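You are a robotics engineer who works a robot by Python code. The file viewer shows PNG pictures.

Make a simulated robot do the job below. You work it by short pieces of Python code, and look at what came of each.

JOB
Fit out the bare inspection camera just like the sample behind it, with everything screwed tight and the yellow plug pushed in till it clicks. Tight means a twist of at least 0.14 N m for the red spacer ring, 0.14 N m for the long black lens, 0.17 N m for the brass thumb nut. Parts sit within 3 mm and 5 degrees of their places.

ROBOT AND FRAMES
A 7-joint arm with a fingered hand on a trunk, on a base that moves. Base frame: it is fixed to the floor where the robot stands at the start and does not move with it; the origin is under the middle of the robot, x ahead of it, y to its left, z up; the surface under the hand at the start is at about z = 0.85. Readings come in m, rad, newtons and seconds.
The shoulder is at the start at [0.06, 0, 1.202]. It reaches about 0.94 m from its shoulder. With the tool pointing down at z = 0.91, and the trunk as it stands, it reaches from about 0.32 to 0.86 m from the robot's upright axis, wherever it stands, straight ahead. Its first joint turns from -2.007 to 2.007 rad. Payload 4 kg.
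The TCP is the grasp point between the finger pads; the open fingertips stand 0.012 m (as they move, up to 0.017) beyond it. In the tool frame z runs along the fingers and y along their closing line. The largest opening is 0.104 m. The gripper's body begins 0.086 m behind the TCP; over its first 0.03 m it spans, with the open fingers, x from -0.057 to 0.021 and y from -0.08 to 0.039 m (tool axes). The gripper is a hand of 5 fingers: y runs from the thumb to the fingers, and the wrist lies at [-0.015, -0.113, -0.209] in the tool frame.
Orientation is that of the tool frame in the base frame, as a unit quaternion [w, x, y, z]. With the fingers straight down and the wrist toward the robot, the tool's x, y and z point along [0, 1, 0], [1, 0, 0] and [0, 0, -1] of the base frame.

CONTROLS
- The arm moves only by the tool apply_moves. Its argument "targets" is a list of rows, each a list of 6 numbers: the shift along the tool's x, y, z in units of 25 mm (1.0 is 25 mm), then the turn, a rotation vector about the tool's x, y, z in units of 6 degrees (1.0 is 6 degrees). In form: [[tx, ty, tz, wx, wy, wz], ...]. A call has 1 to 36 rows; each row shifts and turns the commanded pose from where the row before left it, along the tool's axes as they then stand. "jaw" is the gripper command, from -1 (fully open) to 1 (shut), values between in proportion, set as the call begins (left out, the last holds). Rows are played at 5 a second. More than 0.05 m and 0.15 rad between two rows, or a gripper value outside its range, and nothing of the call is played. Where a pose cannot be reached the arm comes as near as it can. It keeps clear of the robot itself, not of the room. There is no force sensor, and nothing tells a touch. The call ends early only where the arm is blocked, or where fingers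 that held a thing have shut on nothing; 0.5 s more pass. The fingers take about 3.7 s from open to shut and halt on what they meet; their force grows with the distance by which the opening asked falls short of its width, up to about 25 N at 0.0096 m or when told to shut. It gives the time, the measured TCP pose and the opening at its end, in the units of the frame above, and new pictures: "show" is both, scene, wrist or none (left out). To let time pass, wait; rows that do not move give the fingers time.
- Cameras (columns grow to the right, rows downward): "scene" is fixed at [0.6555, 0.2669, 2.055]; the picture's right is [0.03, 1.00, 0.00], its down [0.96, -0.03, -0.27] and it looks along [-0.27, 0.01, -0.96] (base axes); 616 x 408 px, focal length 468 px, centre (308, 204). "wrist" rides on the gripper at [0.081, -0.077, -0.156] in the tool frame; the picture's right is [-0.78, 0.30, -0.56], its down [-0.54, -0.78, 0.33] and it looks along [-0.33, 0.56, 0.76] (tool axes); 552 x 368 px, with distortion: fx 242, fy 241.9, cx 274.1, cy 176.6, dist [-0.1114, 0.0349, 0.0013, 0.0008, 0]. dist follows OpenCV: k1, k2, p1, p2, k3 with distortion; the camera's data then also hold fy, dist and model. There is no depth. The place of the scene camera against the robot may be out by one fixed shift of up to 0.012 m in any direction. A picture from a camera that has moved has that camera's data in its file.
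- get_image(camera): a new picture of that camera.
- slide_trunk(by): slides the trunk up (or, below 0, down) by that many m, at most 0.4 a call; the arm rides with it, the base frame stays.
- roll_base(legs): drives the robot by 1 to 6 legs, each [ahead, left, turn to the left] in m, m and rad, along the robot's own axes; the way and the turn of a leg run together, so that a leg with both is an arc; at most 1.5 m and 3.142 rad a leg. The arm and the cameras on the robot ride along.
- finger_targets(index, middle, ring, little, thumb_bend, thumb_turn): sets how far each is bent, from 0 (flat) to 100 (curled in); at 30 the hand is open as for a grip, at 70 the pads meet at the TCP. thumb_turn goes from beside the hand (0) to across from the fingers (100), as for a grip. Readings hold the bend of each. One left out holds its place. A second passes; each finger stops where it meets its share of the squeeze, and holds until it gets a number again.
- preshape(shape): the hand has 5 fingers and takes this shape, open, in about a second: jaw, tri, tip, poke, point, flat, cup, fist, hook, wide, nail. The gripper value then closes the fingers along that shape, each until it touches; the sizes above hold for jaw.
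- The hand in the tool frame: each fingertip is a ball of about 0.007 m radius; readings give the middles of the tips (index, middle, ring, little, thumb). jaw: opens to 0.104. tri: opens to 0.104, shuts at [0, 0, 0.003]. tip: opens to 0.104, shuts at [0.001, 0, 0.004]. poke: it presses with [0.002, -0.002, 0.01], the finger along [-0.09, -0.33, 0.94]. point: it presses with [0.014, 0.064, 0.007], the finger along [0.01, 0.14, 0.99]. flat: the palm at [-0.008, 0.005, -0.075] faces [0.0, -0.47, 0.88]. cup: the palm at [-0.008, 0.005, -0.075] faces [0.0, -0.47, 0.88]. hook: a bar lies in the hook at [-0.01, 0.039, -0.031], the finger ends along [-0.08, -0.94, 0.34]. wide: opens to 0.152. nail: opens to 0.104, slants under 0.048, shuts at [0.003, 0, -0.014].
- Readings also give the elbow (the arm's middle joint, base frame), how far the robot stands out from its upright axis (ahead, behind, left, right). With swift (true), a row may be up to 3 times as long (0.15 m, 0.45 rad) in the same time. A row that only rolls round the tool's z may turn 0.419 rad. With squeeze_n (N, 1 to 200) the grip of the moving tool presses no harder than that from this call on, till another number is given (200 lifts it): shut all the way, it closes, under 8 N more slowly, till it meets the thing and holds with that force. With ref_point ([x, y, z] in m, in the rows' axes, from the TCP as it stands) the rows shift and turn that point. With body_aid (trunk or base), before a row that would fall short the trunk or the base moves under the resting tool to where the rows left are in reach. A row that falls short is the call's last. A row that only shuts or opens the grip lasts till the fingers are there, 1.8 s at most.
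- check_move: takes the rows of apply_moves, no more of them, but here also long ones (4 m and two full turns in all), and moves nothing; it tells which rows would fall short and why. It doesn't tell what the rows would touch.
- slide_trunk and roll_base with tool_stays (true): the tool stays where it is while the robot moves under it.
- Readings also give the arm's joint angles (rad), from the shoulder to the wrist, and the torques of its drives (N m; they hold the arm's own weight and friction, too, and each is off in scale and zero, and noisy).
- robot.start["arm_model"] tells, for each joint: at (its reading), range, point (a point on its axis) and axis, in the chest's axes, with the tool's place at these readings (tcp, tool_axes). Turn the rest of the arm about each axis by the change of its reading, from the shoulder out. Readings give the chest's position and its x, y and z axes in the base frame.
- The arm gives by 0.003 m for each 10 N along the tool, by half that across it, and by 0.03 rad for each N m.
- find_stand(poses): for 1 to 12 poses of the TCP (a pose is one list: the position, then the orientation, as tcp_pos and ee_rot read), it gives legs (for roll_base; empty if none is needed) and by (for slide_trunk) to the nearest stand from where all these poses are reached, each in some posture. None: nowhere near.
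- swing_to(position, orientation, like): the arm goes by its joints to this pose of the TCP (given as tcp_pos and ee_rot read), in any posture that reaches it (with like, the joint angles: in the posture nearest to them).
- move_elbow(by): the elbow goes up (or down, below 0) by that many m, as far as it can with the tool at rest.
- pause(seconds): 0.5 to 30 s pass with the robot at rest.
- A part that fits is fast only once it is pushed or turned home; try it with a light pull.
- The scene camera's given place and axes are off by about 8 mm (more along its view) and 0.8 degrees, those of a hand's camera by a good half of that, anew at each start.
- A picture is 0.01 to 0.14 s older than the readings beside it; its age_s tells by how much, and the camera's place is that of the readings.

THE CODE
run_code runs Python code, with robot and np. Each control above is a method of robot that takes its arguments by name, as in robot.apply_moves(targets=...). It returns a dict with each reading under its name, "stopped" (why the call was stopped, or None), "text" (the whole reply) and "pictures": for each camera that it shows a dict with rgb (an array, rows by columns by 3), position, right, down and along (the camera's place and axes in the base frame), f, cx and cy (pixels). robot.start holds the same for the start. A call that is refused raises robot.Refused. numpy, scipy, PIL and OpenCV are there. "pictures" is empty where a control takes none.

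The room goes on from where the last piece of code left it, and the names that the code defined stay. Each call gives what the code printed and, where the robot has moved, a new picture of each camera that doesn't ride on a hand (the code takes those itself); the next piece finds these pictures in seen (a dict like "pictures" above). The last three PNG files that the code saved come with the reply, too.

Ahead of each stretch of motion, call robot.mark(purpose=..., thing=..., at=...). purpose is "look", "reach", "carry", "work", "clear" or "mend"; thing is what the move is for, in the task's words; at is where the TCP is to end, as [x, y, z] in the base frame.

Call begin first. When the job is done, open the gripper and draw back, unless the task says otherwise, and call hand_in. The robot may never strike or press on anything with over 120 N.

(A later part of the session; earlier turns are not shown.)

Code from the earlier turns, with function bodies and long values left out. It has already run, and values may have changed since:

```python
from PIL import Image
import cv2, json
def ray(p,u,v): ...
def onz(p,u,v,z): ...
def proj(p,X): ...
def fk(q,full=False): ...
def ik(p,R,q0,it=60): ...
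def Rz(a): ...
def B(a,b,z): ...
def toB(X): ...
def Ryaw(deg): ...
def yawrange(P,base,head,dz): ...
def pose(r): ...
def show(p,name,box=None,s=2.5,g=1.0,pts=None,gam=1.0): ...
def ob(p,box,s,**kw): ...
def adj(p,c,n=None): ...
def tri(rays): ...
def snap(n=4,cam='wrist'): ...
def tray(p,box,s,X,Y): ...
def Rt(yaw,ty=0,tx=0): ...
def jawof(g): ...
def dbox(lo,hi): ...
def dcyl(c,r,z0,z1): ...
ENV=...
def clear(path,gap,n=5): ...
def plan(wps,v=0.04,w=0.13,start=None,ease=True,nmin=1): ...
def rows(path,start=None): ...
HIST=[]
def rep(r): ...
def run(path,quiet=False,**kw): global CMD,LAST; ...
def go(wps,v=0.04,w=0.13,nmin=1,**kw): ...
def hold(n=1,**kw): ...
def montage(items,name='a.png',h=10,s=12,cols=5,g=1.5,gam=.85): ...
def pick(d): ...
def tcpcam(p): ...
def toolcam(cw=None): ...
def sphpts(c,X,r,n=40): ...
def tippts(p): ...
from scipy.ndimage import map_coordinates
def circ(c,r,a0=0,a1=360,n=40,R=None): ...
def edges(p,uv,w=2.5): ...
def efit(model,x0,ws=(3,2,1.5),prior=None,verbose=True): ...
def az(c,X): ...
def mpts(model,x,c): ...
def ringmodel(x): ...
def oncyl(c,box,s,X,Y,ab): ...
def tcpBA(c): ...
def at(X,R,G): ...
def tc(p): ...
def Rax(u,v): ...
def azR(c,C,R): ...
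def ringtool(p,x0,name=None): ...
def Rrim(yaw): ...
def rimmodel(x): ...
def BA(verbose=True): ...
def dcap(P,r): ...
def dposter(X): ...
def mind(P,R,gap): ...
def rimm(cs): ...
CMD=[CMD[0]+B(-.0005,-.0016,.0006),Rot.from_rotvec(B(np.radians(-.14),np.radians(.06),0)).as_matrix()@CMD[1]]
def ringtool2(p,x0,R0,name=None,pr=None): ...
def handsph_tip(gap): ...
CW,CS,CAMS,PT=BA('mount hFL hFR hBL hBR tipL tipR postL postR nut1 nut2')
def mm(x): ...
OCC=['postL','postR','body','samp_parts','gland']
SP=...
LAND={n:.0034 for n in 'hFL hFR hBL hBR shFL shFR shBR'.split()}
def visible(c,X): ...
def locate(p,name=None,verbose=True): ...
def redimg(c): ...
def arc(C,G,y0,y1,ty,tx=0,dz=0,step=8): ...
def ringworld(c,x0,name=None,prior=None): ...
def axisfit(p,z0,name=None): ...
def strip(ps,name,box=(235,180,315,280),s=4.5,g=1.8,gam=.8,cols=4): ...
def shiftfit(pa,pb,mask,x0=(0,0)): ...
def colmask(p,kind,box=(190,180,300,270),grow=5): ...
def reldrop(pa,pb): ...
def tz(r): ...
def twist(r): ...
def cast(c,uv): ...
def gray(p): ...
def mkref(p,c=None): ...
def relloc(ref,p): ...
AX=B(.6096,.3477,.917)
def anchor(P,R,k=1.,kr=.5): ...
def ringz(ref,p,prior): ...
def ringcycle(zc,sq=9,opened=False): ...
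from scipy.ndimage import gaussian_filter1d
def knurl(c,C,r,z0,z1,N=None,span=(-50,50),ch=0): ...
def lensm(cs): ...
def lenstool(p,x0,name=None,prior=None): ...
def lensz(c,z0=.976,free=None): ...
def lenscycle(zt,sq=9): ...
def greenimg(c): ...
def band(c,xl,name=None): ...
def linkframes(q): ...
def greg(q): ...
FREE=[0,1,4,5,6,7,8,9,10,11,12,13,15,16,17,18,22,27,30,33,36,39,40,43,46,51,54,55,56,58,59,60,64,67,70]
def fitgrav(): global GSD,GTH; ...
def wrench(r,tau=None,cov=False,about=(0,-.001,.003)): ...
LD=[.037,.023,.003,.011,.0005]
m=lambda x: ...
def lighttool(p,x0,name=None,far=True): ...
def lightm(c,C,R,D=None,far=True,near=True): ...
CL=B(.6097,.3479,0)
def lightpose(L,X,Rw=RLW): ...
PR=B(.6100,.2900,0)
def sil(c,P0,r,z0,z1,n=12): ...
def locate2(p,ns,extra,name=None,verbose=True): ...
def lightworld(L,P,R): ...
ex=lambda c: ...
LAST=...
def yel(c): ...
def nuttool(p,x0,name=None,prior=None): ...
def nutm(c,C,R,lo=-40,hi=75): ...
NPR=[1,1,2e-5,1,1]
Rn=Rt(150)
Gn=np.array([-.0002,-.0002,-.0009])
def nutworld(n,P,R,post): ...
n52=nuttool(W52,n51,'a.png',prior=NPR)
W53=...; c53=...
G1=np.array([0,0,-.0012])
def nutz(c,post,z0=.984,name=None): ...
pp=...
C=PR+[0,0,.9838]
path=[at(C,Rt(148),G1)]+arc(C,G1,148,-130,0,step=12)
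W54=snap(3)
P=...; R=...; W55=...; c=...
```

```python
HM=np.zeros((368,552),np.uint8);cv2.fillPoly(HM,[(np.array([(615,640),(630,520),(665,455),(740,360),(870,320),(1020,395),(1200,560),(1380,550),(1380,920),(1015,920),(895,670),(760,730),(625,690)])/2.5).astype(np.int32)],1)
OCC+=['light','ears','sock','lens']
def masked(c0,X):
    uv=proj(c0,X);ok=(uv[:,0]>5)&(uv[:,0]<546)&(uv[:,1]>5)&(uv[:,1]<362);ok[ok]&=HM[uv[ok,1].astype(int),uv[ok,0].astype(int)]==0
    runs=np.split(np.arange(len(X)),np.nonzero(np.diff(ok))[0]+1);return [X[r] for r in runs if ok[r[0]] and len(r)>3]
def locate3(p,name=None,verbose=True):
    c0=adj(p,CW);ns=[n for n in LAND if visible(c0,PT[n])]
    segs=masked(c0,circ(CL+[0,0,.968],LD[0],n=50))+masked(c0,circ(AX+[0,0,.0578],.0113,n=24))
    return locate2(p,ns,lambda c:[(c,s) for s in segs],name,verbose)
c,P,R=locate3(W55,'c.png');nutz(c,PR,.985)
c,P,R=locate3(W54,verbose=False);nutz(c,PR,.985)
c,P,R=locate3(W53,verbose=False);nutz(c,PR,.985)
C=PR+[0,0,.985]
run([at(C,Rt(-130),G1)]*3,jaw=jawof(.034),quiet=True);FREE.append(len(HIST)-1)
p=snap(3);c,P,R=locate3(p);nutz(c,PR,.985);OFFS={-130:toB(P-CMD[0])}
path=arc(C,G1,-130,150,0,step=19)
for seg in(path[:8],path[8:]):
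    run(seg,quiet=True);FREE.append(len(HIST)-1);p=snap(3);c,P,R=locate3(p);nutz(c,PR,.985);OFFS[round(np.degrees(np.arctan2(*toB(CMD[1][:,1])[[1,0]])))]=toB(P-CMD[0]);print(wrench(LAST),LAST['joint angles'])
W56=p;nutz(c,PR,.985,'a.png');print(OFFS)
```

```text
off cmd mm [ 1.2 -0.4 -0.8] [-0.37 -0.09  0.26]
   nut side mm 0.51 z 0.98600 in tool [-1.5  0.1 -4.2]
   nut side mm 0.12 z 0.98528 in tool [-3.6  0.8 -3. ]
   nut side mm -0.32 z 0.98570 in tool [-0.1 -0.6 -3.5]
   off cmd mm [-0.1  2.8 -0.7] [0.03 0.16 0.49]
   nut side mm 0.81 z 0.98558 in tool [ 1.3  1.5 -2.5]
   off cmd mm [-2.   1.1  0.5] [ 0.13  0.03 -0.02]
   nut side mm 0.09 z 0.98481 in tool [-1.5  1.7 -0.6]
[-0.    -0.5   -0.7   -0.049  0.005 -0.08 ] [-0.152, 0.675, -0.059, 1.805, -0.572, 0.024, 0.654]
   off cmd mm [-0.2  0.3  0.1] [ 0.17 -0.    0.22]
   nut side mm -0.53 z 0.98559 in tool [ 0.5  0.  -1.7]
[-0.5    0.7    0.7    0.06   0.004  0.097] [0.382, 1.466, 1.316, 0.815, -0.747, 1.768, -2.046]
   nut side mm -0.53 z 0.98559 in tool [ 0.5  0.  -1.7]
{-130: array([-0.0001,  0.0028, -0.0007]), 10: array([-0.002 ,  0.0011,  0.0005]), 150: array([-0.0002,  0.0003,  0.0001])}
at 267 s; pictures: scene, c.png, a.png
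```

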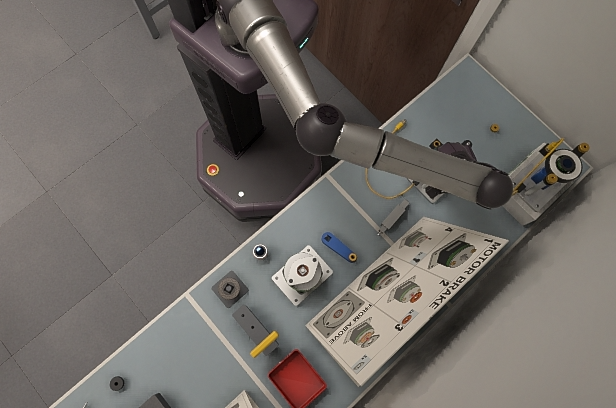

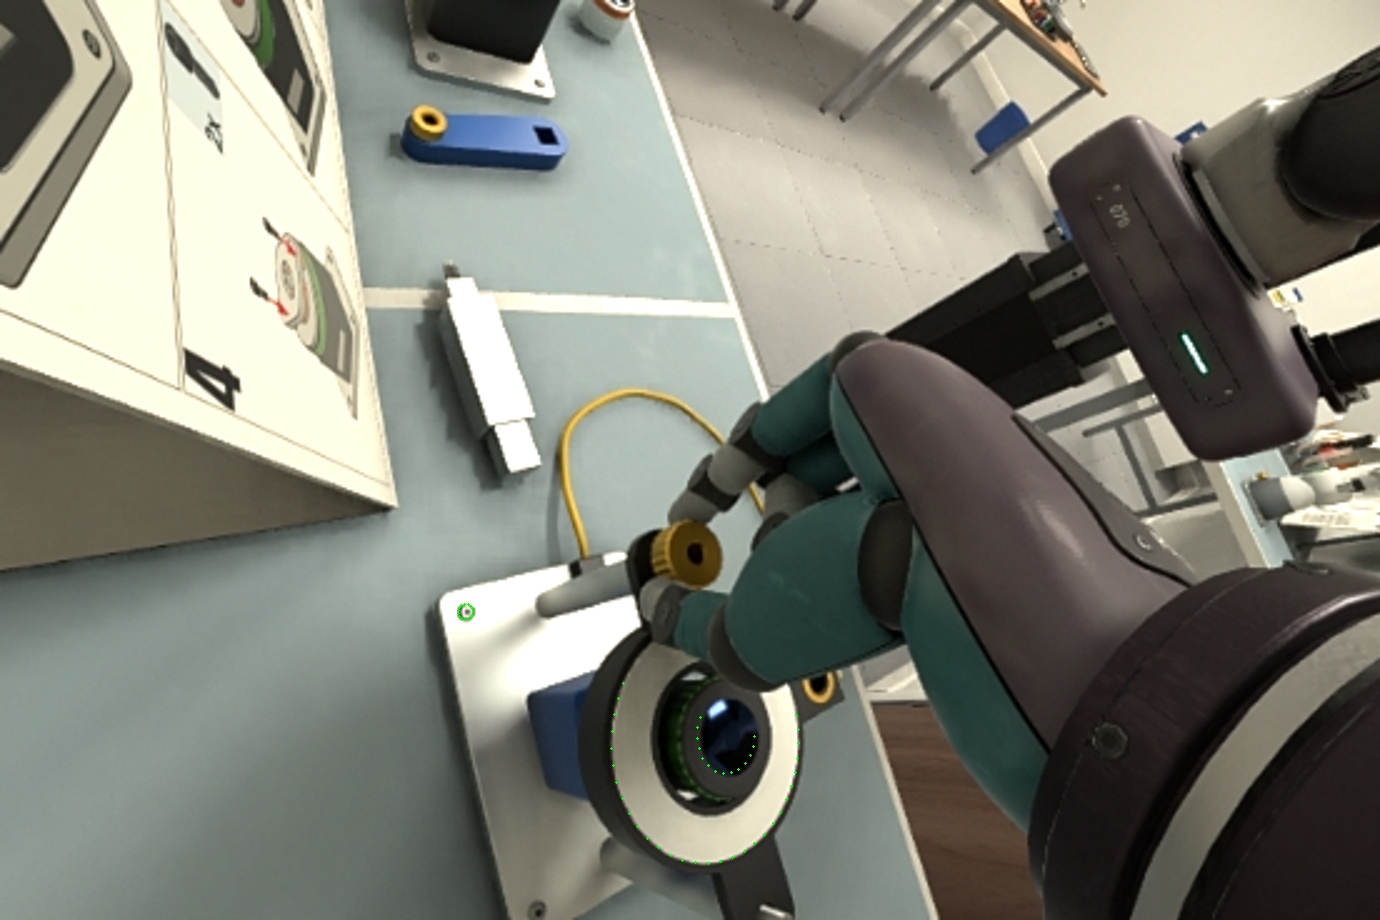

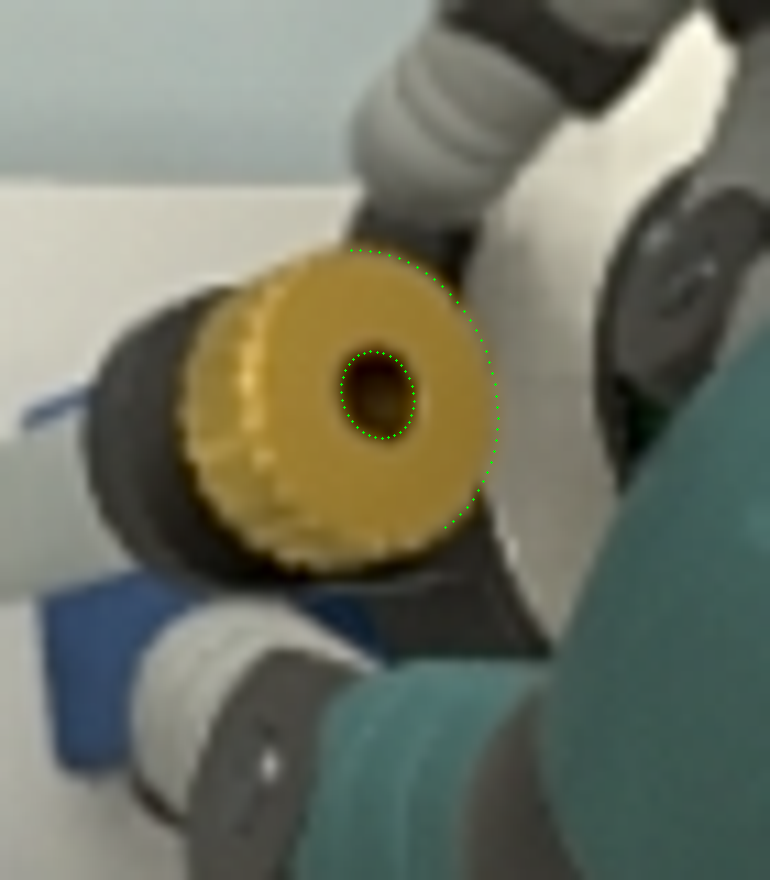

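```python
def cast(c,uv):
    fs=[ENV[n] for n in('table','box','postL','postR','studL','studR','body','plate','gland','poster','light','ears','sock')]+SP
    D=np.array([ray(c,u,v)[1] for u,v in uv]);t=np.full(len(D),.03);hit=np.zeros(len(D),bool)
    for i in range(150):
        X=c['position']+D*t[:,None];d=np.min([f(toB(X)) for f in fs],0);hit|=d<.002;t+=np.where(hit,0,np.maximum(d*.9,.001))
    return c['position']+D*(t+.002)[:,None],hit
NREF=mkref(W56,c);NREF2=mkref(W55,locate3(W55,verbose=False)[0])
cc,e=relloc(NREF,W53);print(e);nutz(cc,PR,.985)
CMD[0]=CMD[0]+B(-.0009,.0013,0)
run([at(C,Rt(150),G1)]*3,jaw=1,squeeze_n=8,quiet=True);pa=snap(3);print(wrench(LAST),LAST['finger_gap'])
run(arc(C,G1,150,-130,0,step=13));pb=snap(3);print(wrench(LAST))
nutz(NREF2['c'],PR,.985);cc,e=relloc(NREF2,pb);print(e);nutz(cc,PR,.985);nutz(locate3(pb)[0],PR,.985)
strip([pa,W55,pb],'a.png',box=(240,185,310,265),s=6)
```

```text
0.06063641016687882
   nut side mm -0.62 z 0.98611 in tool [-0.5 -0.3 -2.9]
[-0.7   -0.3   -0.5   -0.029 -0.006  0.048] 0.0187
t 273.0 stop None tcpB [0.6113 0.2912 0.9839] err mm [1.3 1.2 0.1] rot deg [-0.18 -0.75  0.19] gap 0.018
   tips [[0.0009, 0.0156, 0.0041], [-0.0084, -0.0028, -0.0593], [0.0001, -0.0144, 0.0016]] q [-0.562, 1.279, -0.855, 0.864, 0.394, 1.721, 2.367] tau [-0.28, -21.62, -4.32, -6.55, -0.61, 0.29, 0.14] cz 1.1959
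[ 1.2   -2.8   -2.7   -0.021 -0.008  0.122]
   nut side mm 0.51 z 0.98600 in tool [-1.5  0.1 -4.2]
0.06583018973459787
   nut side mm 0.50 z 0.98545 in tool [-2.   1.2 -1.3]
   off cmd mm [ 2.6 -0.5 -0.3] [-0.15 -0.75  0.19]
   nut side mm -0.16 z 0.98440 in tool [-2.2  1.4 -1. ]
at 273 s; pictures: scene, a.png
```

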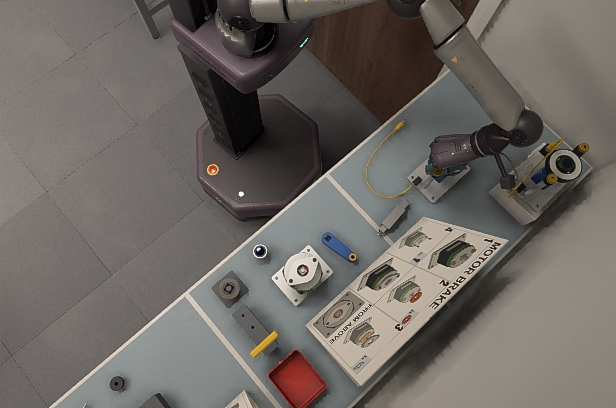

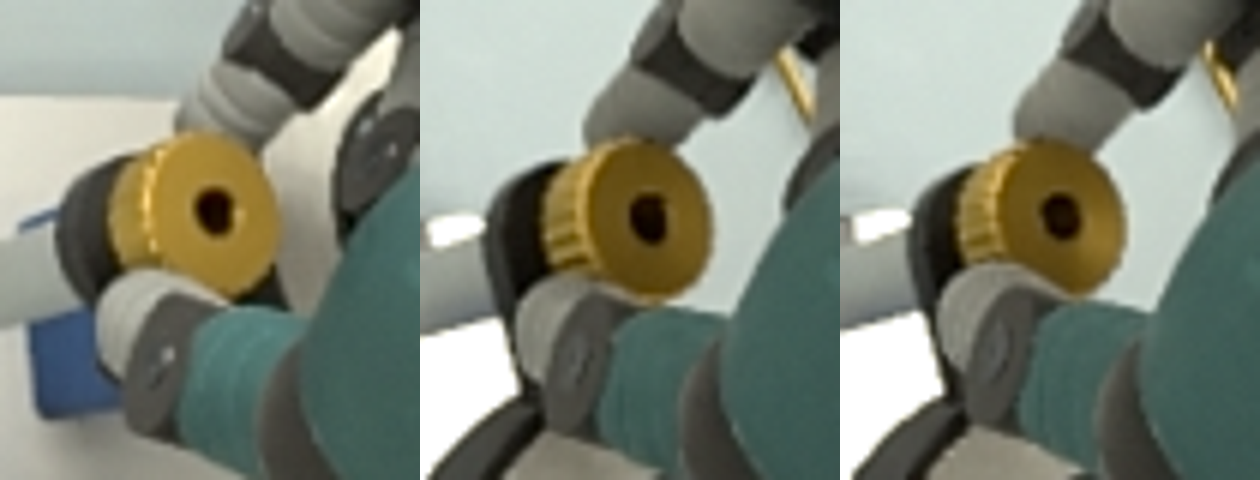

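```python
def yawnow(): return float(np.degrees(np.arctan2(*toB(CMD[1][:,1])[[1,0]])))
def nutback(post,zt,y1,ref=None,bias=(0,0,0),sq=8):
    C=post+[0,0,zt];y0=yawnow()
    run([at(C,Rt(y0),G1)]*3+arc(C,G1,y0,y1,0,step=19),jaw=jawof(.034),quiet=True);FREE.append(len(HIST)-1)
    if LAST['stopped']: return None
    p=snap(3);c=relloc(ref,p)[0] if ref else locate3(p,verbose=False)[0];X=nutz(c,post,zt);P,R=tcpBA(c);d=P-CMD[0]-B(*bias);print('   drift',(toB(d)*1000).round(1));anchor(CMD[0]+d,R,.7,.3)
    run([at(C,Rt(y1),G1)]*3,jaw=1,squeeze_n=sq,quiet=True);return p
bias=(.0007,-.001,0)
nutback(PR,.9843,150,NREF,bias)
run(arc(PR+[0,0,.9843],G1,150,-130,0,step=13));pb=snap(3);print(wrench(LAST));cc,e=relloc(NREF2,pb);X3=nutz(cc,PR,.985)
if not LAST['stopped'] and .9846<X3[2]<.98505:
    nutback(PR,.9836,150,NREF,bias,sq=10)
    path=arc(PR+[0,0,.9836],G1,150,-130,0,step=13);ps=[]
    for seg in(path[:16],path[16:19],path[19:]):
        run(seg,quiet=True);ps.append(snap(3));w_=wrench(LAST);print(round(yawnow()),w_,'twist',round(twist(LAST)*1000,1),LAST['finger_gap']);nutz(locate3(ps[-1],verbose=False)[0],PR,.9835)
        if w_[5]>.2 or twist(LAST)>.003 or LAST['stopped']: break
    if yawnow()<-128: nutz(relloc(NREF2,ps[-1])[0],PR,.984)
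    strip(ps,'a.png',box=(240,185,310,265),s=6)
```

```text
nut side mm -0.51 z 0.98466 in tool [-0.3  1.6 -1.1]
   drift [ 0.1 -0.1  0.4]
t 285.4 stop None tcpB [0.6112 0.2907 0.9829] err mm [ 1.2  0.7 -0.2] rot deg [-0.34  0.13  0.07] gap 0.0151
   tips [[0.0007, 0.0161, 0.0039], [-0.0093, -0.0023, -0.0591], [0.0004, -0.0152, 0.0033]] q [-0.595, 1.337, -1.0, 0.852, 0.524, 1.766, 2.309] tau [0.0, -21.14, -4.72, -4.05, -0.9, 0.62, 0.04] cz 1.1964
[ 0.7    0.3   -1.7    0.045 -0.004 -0.018]
   nut side mm 0.27 z 0.98462 in tool [ 0.2  1.1 -2.3]
   nut side mm -0.62 z 0.98417 in tool [ 0.1  2.  -2.1]
   drift [ 0.5 -0.1 -0.3]
-47 [ 0.8   -0.7   -2.3   -0.046 -0.004  0.074] twist 0.5 0.0168
   nut side mm -0.45 z 0.98410 in tool [ 0.2  0.2 -2.3]
-85 [ 1.7   -1.9   -2.6    0.03  -0.009  0.117] twist 0.5 0.0165
   nut side mm -0.55 z 0.98275 in tool [-0.3  1.1 -1.6]
-130 [ 1.3    0.2   -3.7    0.078 -0.014 -0.   ] twist 0.7 0.0163
   nut side mm -0.34 z 0.98272 in tool [-0.3  1.3 -0.9]
   nut side mm 0.58 z 0.98369 in tool [ 0.2  0.8 -1.8]
at 299 s; pictures: scene, a.png
```

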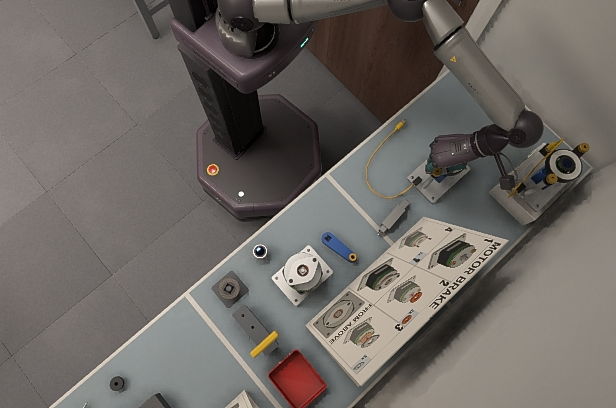

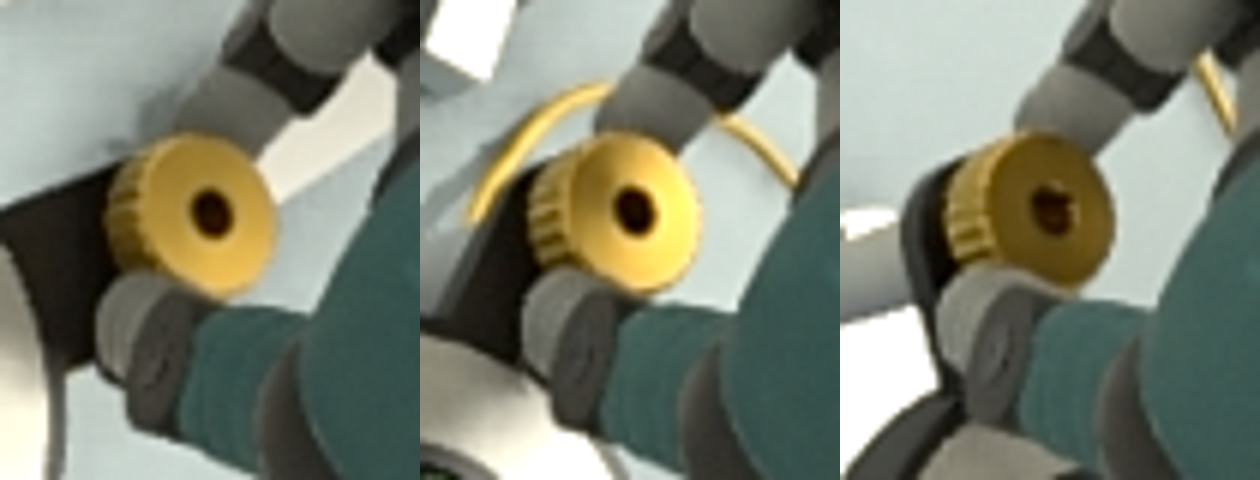

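```python
def nutknurl(c,X,N=None):
    a=az(c,X);t=np.arange(-55,35,.25);I=0
    for z in np.linspace(-.0075,-.0025,7):
        uv=proj(c,circ(X+[0,0,z],.0108,a+t[0],a+t[-1],len(t)));I=I+map_coordinates(np.asarray(c['rgb'],float).mean(2),[uv[:,1],uv[:,0]],order=3)
    I=np.log(np.maximum(I,1));I=(I-gaussian_filter1d(I,30))*np.hanning(len(t))
    if N is None: Ns=np.arange(12,40);return Ns,np.abs(np.exp(-1j*np.outer(Ns,np.radians(t)))@I)
    z=np.exp(-1j*N*np.radians(t))@I;return round((-np.degrees(np.angle(z))/N)%(360/N),1),round(abs(z),1)
S=0;cs=[]
for p in ps+[pb,W55]:
    c=locate3(p,verbose=False)[0];X=nutz(c,PR,.984);Ns,A=nutknurl(c,X);S=S+A;cs.append((c,X))
NN=Ns[S.argmax()];print(NN,[nutknurl(c,X,NN) for c,X in cs])
def nutlook(post,zt):
    p=snap(3);c=locate3(p,verbose=False)[0];X=nutz(c,post,zt);w_=wrench(LAST);print(round(yawnow()),w_,'twist',round(twist(LAST)*1000,1),'gap',LAST['finger_gap'],'knurl in hand',nutknurl(c,X,NN));return p,w_
C=PR+[0,0,.983]
nutback(PR,.983,90,sq=14);ps=[nutlook(PR,.983)[0]]
for y in(50,10,-30):
    run(arc(C,G1,yawnow(),y,0,step=10),quiet=True);p,w_=nutlook(PR,.983);ps.append(p)
    if w_[5]>.19 or twist(LAST)>.0025 or LAST['stopped']: break
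strip(ps,'a.png',box=(240,185,310,265),s=5)
```

```text
nut side mm -0.45 z 0.98411 in tool [ 0.2  0.2 -2.3]
   nut side mm -0.55 z 0.98275 in tool [-0.3  1.1 -1.6]
   nut side mm -0.35 z 0.98273 in tool [-0.3  1.3 -0.9]
   nut side mm -0.42 z 0.98349 in tool [-0.   1.3 -1.9]
   nut side mm 0.51 z 0.98600 in tool [-1.5  0.1 -4.2]
23 [(np.float64(5.0), np.float64(10.6)), (np.float64(7.9), np.float64(31.2)), (np.float64(4.5), np.float64(23.9)), (np.float64(0.1), np.float64(15.4)), (np.float64(3.2), np.float64(21.8))]
   nut side mm 0.36 z 0.98345 in tool [ 0.2  0.5 -1.6]
   drift [ 0.4 -0.8  0.1]
   nut side mm 0.54 z 0.98369 in tool [ 0.  -0.2 -2.1]
90 [ 0.5   -0.8    1.     0.029 -0.     0.021] twist 1.0 gap 0.0166 knurl in hand (np.float64(7.5), np.float64(1.0))
   nut side mm 0.67 z 0.98330 in tool [-0.7 -0.3 -1.5]
50 [ 0.8   -1.    -0.4   -0.006 -0.009  0.116] twist 0.3 gap 0.0154 knurl in hand (np.float64(9.7), np.float64(13.8))
   nut side mm 0.26 z 0.98414 in tool [-0.7 -0.3 -2.1]
10 [ 1.9   -1.7   -0.9    0.044  0.001  0.084] twist 1.8 gap 0.0154 knurl in hand (np.float64(9.3), np.float64(10.7))
   nut side mm -0.24 z 0.98372 in tool [-0.2 -0.1 -2.1]
-30 [ 1.1   -3.8   -3.2    0.027 -0.001  0.085] twist 0.2 gap 0.0147 knurl in hand (np.float64(14.0), np.float64(9.7))
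at 311 s; pictures: scene, a.png
```

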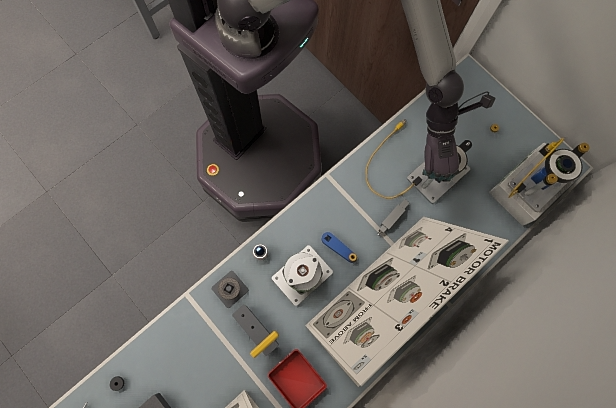

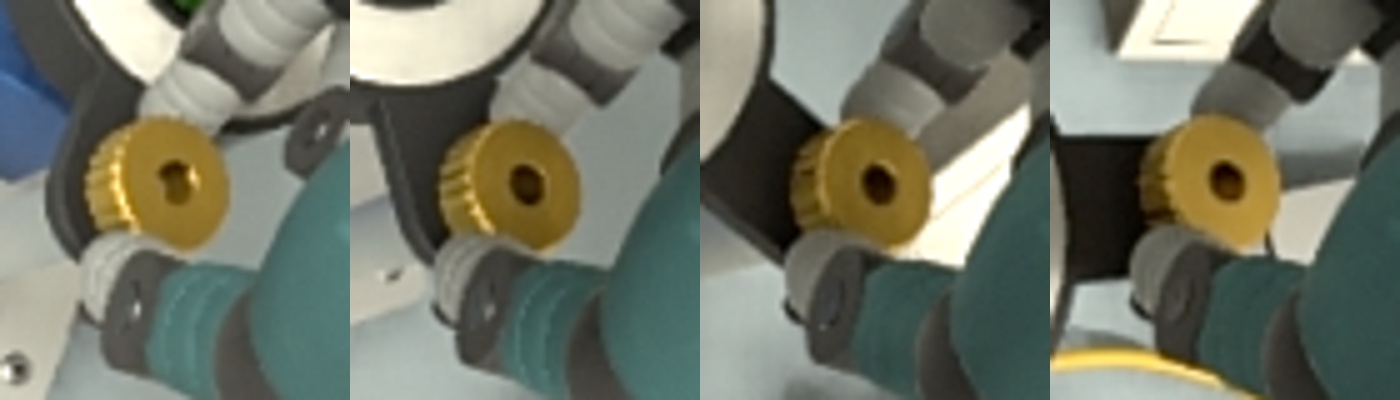

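```python
ps=[]
for y in(-80,-130):
    run(arc(C,G1,yawnow(),y,0,step=11),quiet=True);p,w_=nutlook(PR,.983);ps.append(p)
    if w_[5]>.19 or twist(LAST)>.0025 or LAST['stopped']: break
if yawnow()<-128: cc,e=relloc(NREF2,ps[-1]);print(e);nutz(cc,PR,.984)
strip(ps,'a.png',box=(240,185,310,265),s=6)
```

```text
nut side mm -0.62 z 0.98258 in tool [-0.3  0.7 -1.4]
-80 [ 0.5   -4.2   -2.4    0.043 -0.01   0.092] twist 0.5 gap 0.0147 knurl in hand (np.float64(0.6), np.float64(26.6))
   nut side mm -0.46 z 0.98189 in tool [ 0.   1.  -0.8]
-130 [-0.7   -5.6   -3.     0.004 -0.01   0.08 ] twist -1.0 gap 0.0146 knurl in hand (np.float64(13.9), np.float64(16.2))
0.07193332604085612
   nut side mm 0.47 z 0.98302 in tool [ 0.5  0.5 -1.7]
at 315 s; pictures: scene, a.png
```

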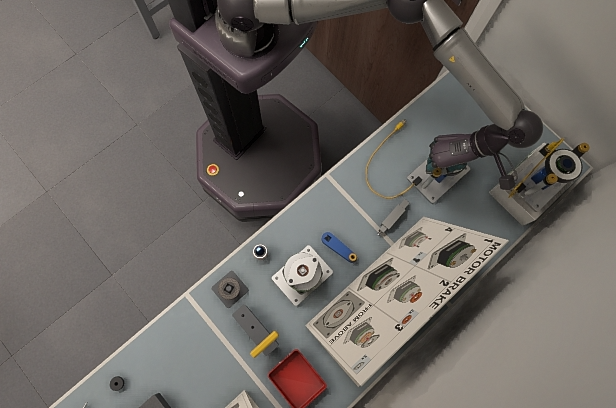

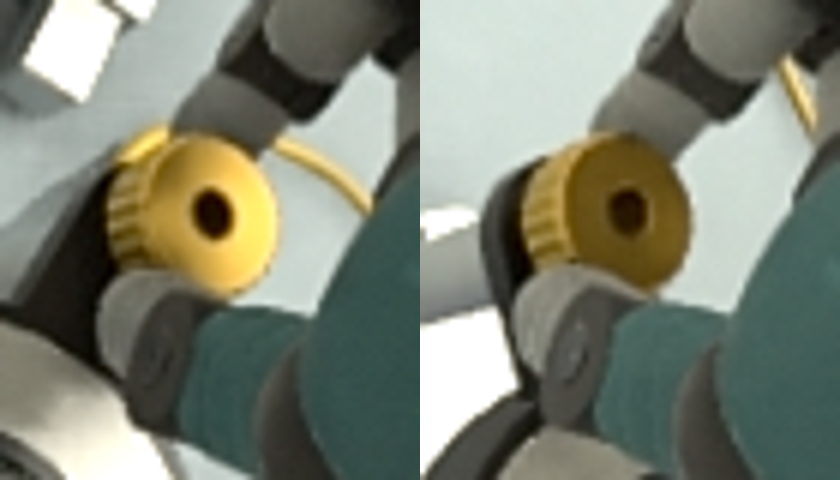

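```python
G2=np.array([0,-.0008,-.0012])
C=PR+[0,0,.9823]
nutback(PR,.9823,100,sq=14);ps=[]
for y in(30,-10,-50,-90):
    run(arc(C,G2,yawnow(),y,0,step=8.4),quiet=True);p,w_=nutlook(PR,.9825);ps.append(p)
    if w_[5]>.18 or twist(LAST)>.0025 or LAST['stopped']: break
strip(ps,'a.png',box=(240,185,310,265),s=5)
```

```text
nut side mm 0.66 z 0.98274 in tool [-0.   1.  -1.2]
   drift [ 0.7 -1.4  0.5]
   nut side mm 0.52 z 0.98306 in tool [-1.3 -0.8 -2.2]
30 [ 2.3   -1.7   -1.3   -0.09  -0.01   0.066] twist 2.5 gap 0.0169 knurl in hand (np.float64(7.1), np.float64(13.3))
   nut side mm -0.05 z 0.98299 in tool [-1.4 -0.2 -2. ]
-10 [ 2.2   -3.4   -1.4    0.023  0.001  0.001] twist -2.2 gap 0.0158 knurl in hand (np.float64(4.2), np.float64(12.4))
   nut side mm -0.37 z 0.98247 in tool [-8.6  3.1 -1.4]
-50 [-16.2     1.     -2.9    -0.03    0.02    0.122] twist 1.7 gap 0.0063 knurl in hand (np.float64(4.8), np.float64(0.5))
clock: 328.5
tcp_pos: [0.2828, 0.6272, 0.9819]
ee_rot: [-0.009, 0.863, 0.505, 0.013]
finger_gap: 0.0
shape: tip
bend: [71.0, 96.0, 97.0, 98.0, 70.0, 100.0]
fingertips: [[0.0038, -0.0006, 0.0033], [-0.0092, -0.0037, -0.0512], [-0.0249, -0.0072, -0.0585], [-0.0374, -0.0082, -0.0652], [-0.0031, -0.0069, 0.0037]]
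joint angles: [-0.993, 1.328, -1.258, 1.388, 0.641, 1.025, 1.293]
joint torques: [1.98, -16.23, -7.84, 1.3, -2.05, 1.26, -0.2]
elbow: [-0.1188, 0.4919, 1.2832]
joints allow a turn about the tool's z of: [1.745, -4.712]
trunk travel left (down, up): [-0.777, 0.213]
robot x, y, heading: [-0.0745, 0.1183, 0.842]
stands out: [0.646, 0.276, 0.364, 0.276]
chest position: [-0.0744, 0.1226, 1.1974]
chest axes: [[0.6703, 0.7421, -0.0024], [-0.7421, 0.6703, -0.0025], [-0.0003, 0.0035, 1.0]]
stopped in row 4: the held thing left the tool; the commanded pose is now the measured one
t 328.5 stop stopped in row 4: the held thing left the tool; the commanded pose is now the measured one tcpB [0.6182 0.3019 0.9819] err mm [ 8.2 12.7  0.8] rot deg [ 0.47 -1.76 20.97] gap 0.0
   tips [[0.0038, -0.0006, 0.0033], [-0.0092, -0.0037, -0.0512], [-0.0031, -0.0069, 0.0037]] q [-0.993, 1.328, -1.258, 1.388, 0.641, 1.025, 1.293] tau [1.98, -16.23, -7.84, 1.3, -2.05, 1.26, -0.2] cz 1.1974
   nut side mm -0.54 z 0.98208 in tool [-12.3   9.5   0.2]
-90 [-8.1    3.4   -2.6    0.051  0.002  0.03 ] twist 6.9 gap 0.0 knurl in hand (np.float64(6.1), np.float64(1.0))
at 328 s; pictures: scene, a.png
```

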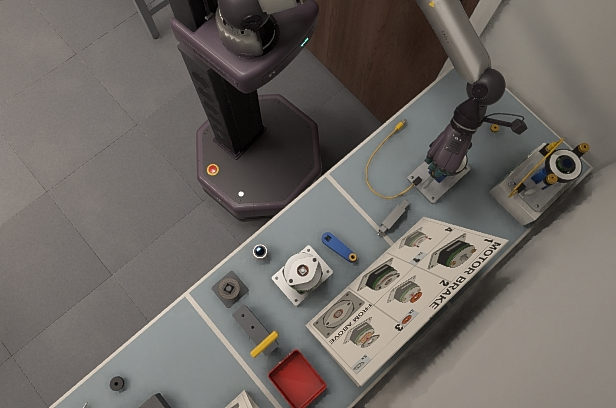

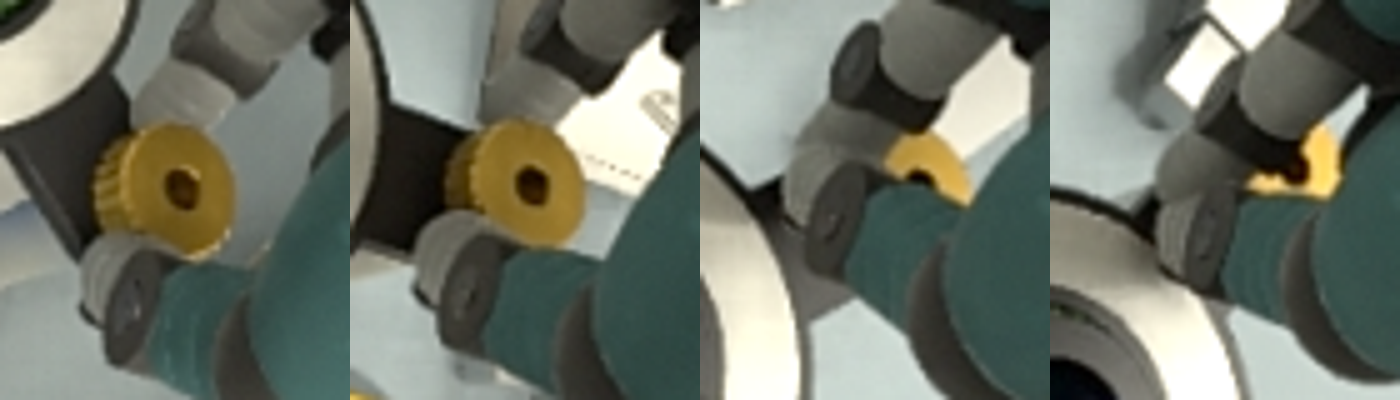

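```python
CMD=list(pose(LAST));p=snap();c,P,R=locate3(p);anchor(P,R,.7,.5);nutz(c,PR,.9825);print(yawnow())
NT=PR+[0,0,.9823];G3=np.array([.0002,-.0008,.0037]);NC=NT-[0,0,.0047]
robot.mark(purpose='mend',thing='brass thumb nut',at=at(NC,Rt(10,35),G3)[0].tolist())
P0,R0_=CMD[0].copy(),CMD[1].copy()
p1=plan([(P0+R0_@[.004,-.002,-.003],R0_),(P0+R0_@[.005,-.002,-.02],R0_)],v=.008)
p2=plan([at(NC+[0,0,.022],Rt(5,33),G3),at(NC+[0,0,.012],Rt(10,35),G3),at(NC+[0,0,.002],Rt(10,35),G3)],v=.008,w=.13,start=p1[-1]);clear(p2,.036,4)
print(robot.check_move(targets=rows(p1+p2+arc(NC,G3,10,-25,35)))['text'][:40])
run(p1,quiet=True);run(p2,jaw=jawof(.034));FREE.append(len(HIST)-1)
W57=snap();c57,P,R=locate3(W57,'a.png');X=nutz(c57,PR,.9823,'b.png');print('knurl centre in tool',R.T@(X-[0,0,.0047]-P)*1000)
```

```text
off cmd mm [0.3 1.1 0.8] [0.01 0.07 0.06]
   nut side mm -0.57 z 0.98209 in tool [-12.3   9.5   0.2]
-68.99894462786615
  clear ears (0.0094, 14, [0.0, -0.025, 0.004])
  clear studR (0.0149, 14, [0.0, -0.025, 0.004])
  clear light (0.0155, 14, [0.0, 0.027, 0.002])
  clear lens (0.0163, 0, [0.0, -0.025, 0.004])
every row is in reach
fingertips at the 
t 334.4 stop None tcpB [0.61   0.2875 0.9827] err mm [-0.5 -4.6 -0. ] rot deg [-0.41  0.47 -0.16] gap 0.0326
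   tips [[0.0001, 0.0239, 0.0048], [-0.0094, -0.0046, -0.0477], [0.001, -0.0252, 0.0029]] q [-1.056, 1.11, -0.997, 1.703, 0.216, 0.251, 0.176] tau [-0.23, -14.73, -5.87, -3.24, -0.09, -0.63, 0.09] cz 1.1963
   off cmd mm [-1.  -5.1 -0.8] [-0.29  0.27 -0.2 ]
   nut side mm 0.08 z 0.98286 in tool [ 1.8  1.  -2.4]
knurl centre in tool [4.4845 1.0234 1.4299]
at 334 s; pictures: scene, a.png, b.png
```

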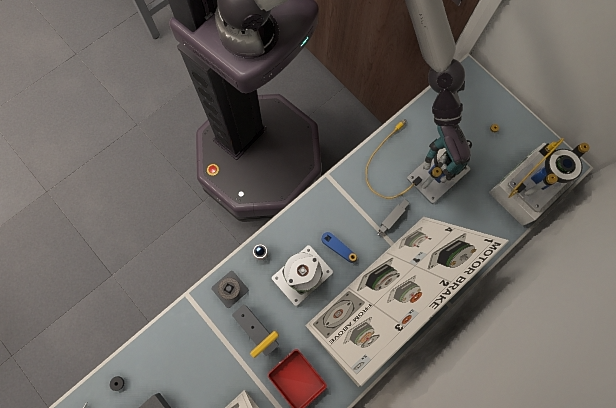

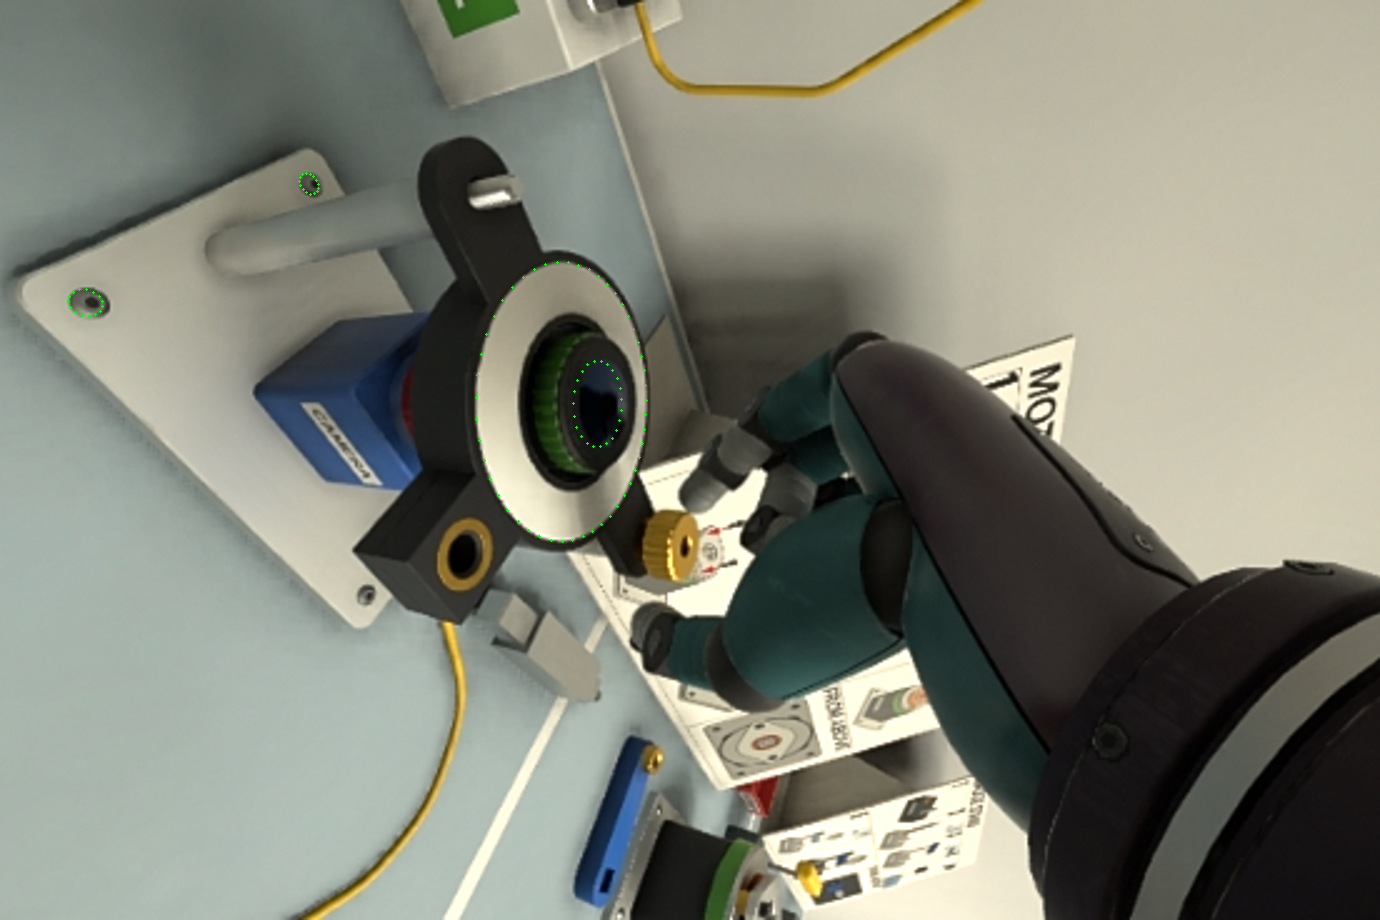

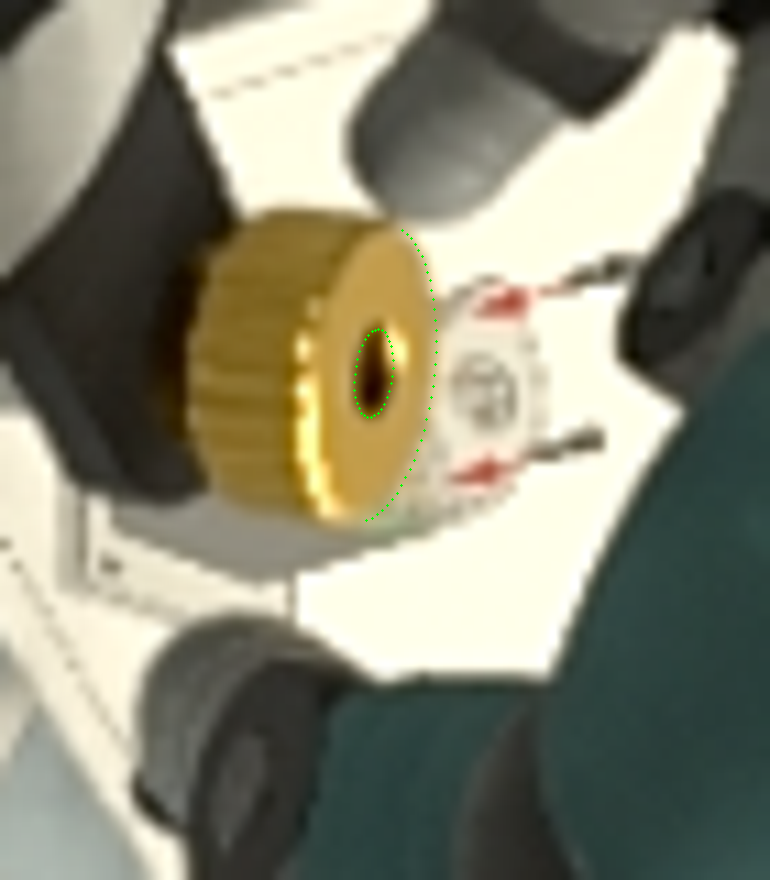

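```python
anchor(P,R,.9,.5);NC=X-[0,0,.0047];TREF=mkref(W57,c57)
run([at(NC+[0,0,.001],Rt(10,35),G3),at(NC,Rt(10,35),G3)],quiet=True);FREE.append(len(HIST)-1)
p=snap();c,e=relloc(TREF,p);P,R=tcpBA(c);X=nutz(c,PR,.9826);d=X-[0,0,.0047]-(P+R@G3);print(e,'nut - pinch (bench mm)',toB(d)*1000,wrench(LAST))
fitgrav();print(wrench(LAST,cov=True))
```

```text
nut side mm 0.12 z 0.98291 in tool [-2.4 -1.1 -0.9]
0.1537496233657265 nut - pinch (bench mm) [-0.3952  0.4247  0.536 ] [ 0.    -0.4    0.3   -0.049  0.011 -0.113]
sd [0.3531 0.4068 0.2074 0.2444 0.0669 0.0807 0.038 ]
sd [0.452  0.7923 0.7437 0.1067 0.0396 0.0818]
[-0.    -0.4    0.1   -0.042  0.01  -0.1  ]
at 335 s; pictures: scene
```

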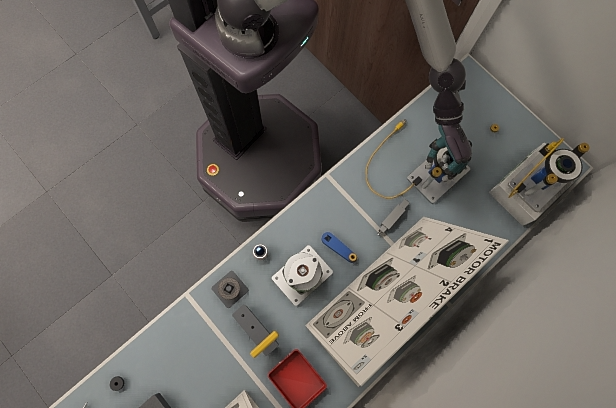

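```python
def worldknurl(c,X,N=24): return np.round(knurl(c,X,.0108,-.0075,-.0025,N,span=(-55,25),ch=0),2)
def tlook(post,ref):
    p=snap(3);c=locate3(p,verbose=False)[0];P,R=tcpBA(c)
    import io,contextlib
    with contextlib.redirect_stdout(io.StringIO()): X=nutz(c,post,.9826)
    d=X-[0,0,.0047]-(P+R@G3);y=np.degrees(np.arctan2(*toB(R[:,1])[[1,0]]))
    print('yaw %.1f'%y,'nut-pinch',(Rt(y).T@d*1000).round(1),'knurl',worldknurl(c,X),wrench(LAST),'gap',LAST['finger_gap'],[LAST['fingertips'][i] for i in(0,4)]);return p,Rt(y).T@d
Ns,A=knurl(c,X,.0108,-.0075,-.0025,None,span=(-55,45));print(Ns[A.argmax()],A[5:14].round(1))
robot.mark(purpose='work',thing='brass thumb nut',at=CMD[0].tolist())
ps=[tlook(PR,TREF)[0]]
hold(1,jaw=1,squeeze_n=20,quiet=True);ps.append(tlook(PR,TREF)[0])
for y in(4,-2,-8):
    run(arc(NC,G3,yawnow(),y,35,step=3),quiet=True);p,d=tlook(PR,TREF);ps.append(p)
    if abs(d[0])>.0025 or LAST['finger_gap']<.012 or LAST['stopped']: break
strip(ps,'a.png',box=(240,185,310,265),s=6,cols=3)
```

```text
19 [4.5 3.7 2.5 1.2 0.6 1.5 2.5 3.1 3.3]
yaw 10.2 nut-pinch [ 0.5 -0.3 -0.5] knurl [7.98 2.41] [-0.    -0.4    0.1   -0.042  0.01  -0.1  ] gap 0.0326 [[0.0001, 0.0239, 0.0048], [0.001, -0.0252, 0.0029]]
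yaw 10.0 nut-pinch [ 1.2  0.  -0.4] knurl [9.15 5.23] [ 2.4   -0.4    0.6    0.013 -0.004  0.083] gap 0.014 [[0.0004, 0.0131, 0.0043], [0.0, -0.0157, 0.0032]]
yaw 4.3 nut-pinch [ 0.8  0.2 -0.5] knurl [7.   3.82] [ 3.3   -2.    -0.7    0.053 -0.003  0.134] gap 0.0137 [[0.0004, 0.0131, 0.0043], [0.0, -0.0157, 0.0032]]
yaw -1.7 nut-pinch [1.3 0.4 0. ] knurl [14.04  3.11] [ 3.2   -1.7    0.3    0.059  0.003  0.121] gap 0.0138 [[0.0007, 0.0137, 0.0039], [0.0006, -0.0168, 0.0026]]
yaw -7.7 nut-pinch [1.3 0.7 0.3] knurl [14.01  1.51] [ 3.8   -4.    -0.9    0.008 -0.004  0.142] gap 0.0138 [[0.0007, 0.0137, 0.0039], [0.0006, -0.0168, 0.0026]]
at 341 s; pictures: scene, a.png
```

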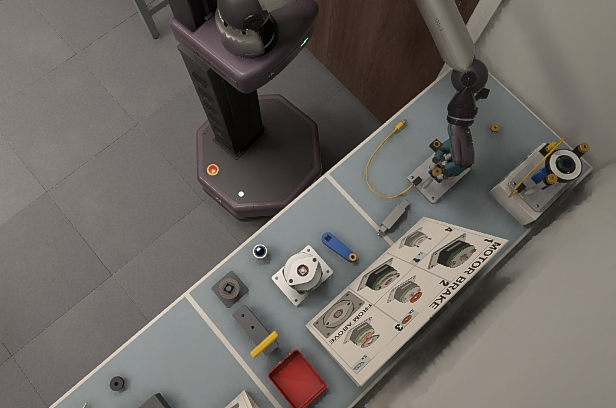

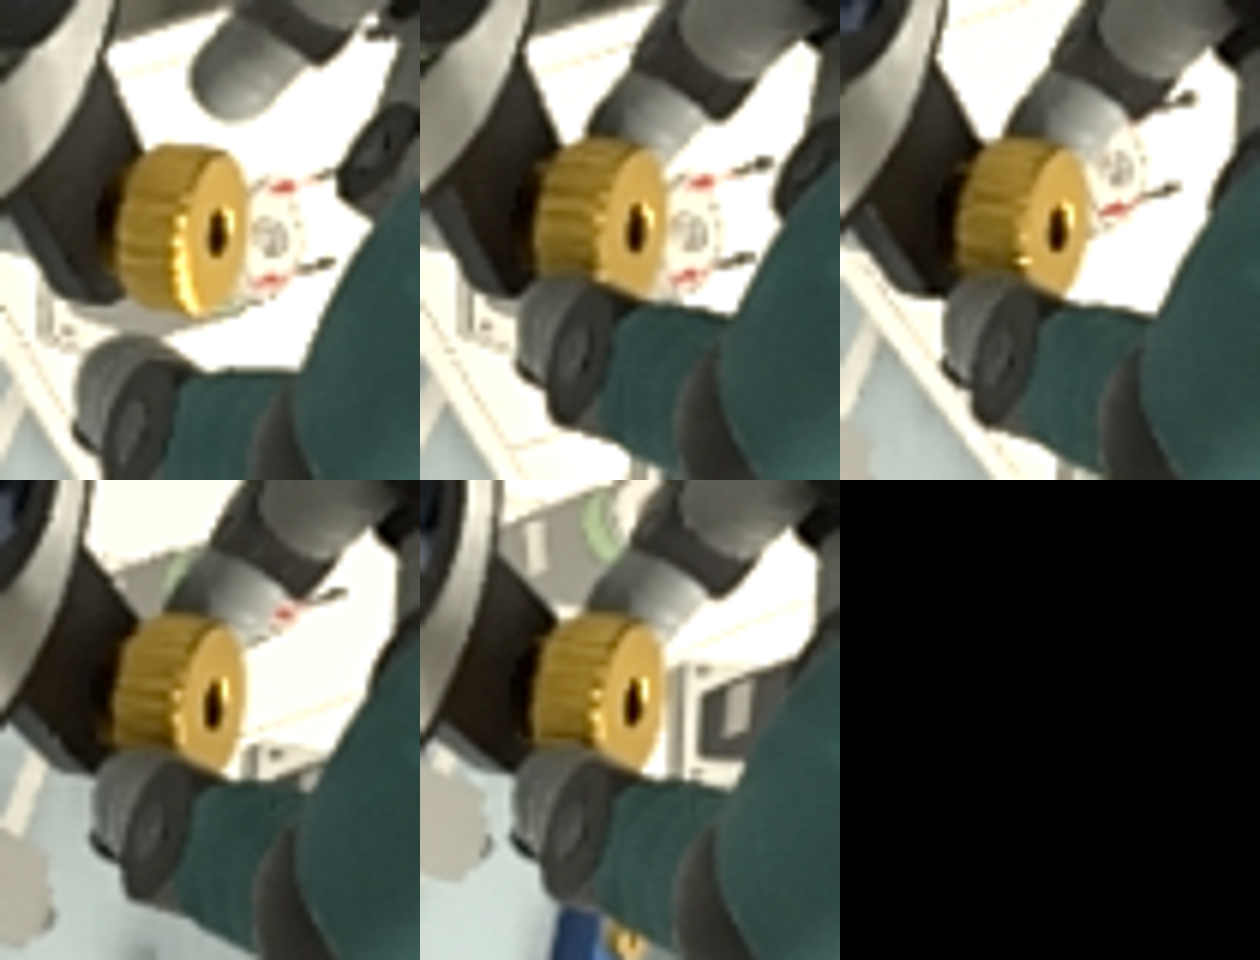

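```python
import io,contextlib
def unwrap(p,post,world=False,a0=None):
    c=locate3(p,verbose=False)[0]
    with contextlib.redirect_stdout(io.StringIO()): X=nutz(c,post,.9826)
    a=az(c,X) if a0 is None else a0;t=np.arange(-75,55,.125);rows_=[]
    for z in np.linspace(0,-.0095,70):
        uv=proj(c,circ(X+[0,0,z],.0108,a+t[0],a+t[-1],len(t)));rows_.append(map_coordinates(np.asarray(c['rgb'],float)@[.3,.59,.11],[uv[:,1],uv[:,0]],order=3))
    I=np.log(np.maximum(np.array(rows_),1));I=I-gaussian_filter1d(I,80,axis=1);I=np.clip(128+I*600,0,255).astype(np.uint8);I[:2]=255;I[:10,::80]=255;return I,X[2]
U=[unwrap(p,PR) for p in ps];print([round(u[1],5) for u in U])
Image.fromarray(np.vstack([u[0] for u in U])).save('a.png')
```

```text
[np.float64(0.98294), np.float64(0.98292), np.float64(0.983), np.float64(0.98286), np.float64(0.98271)]
at 341 s; pictures: a.png
```

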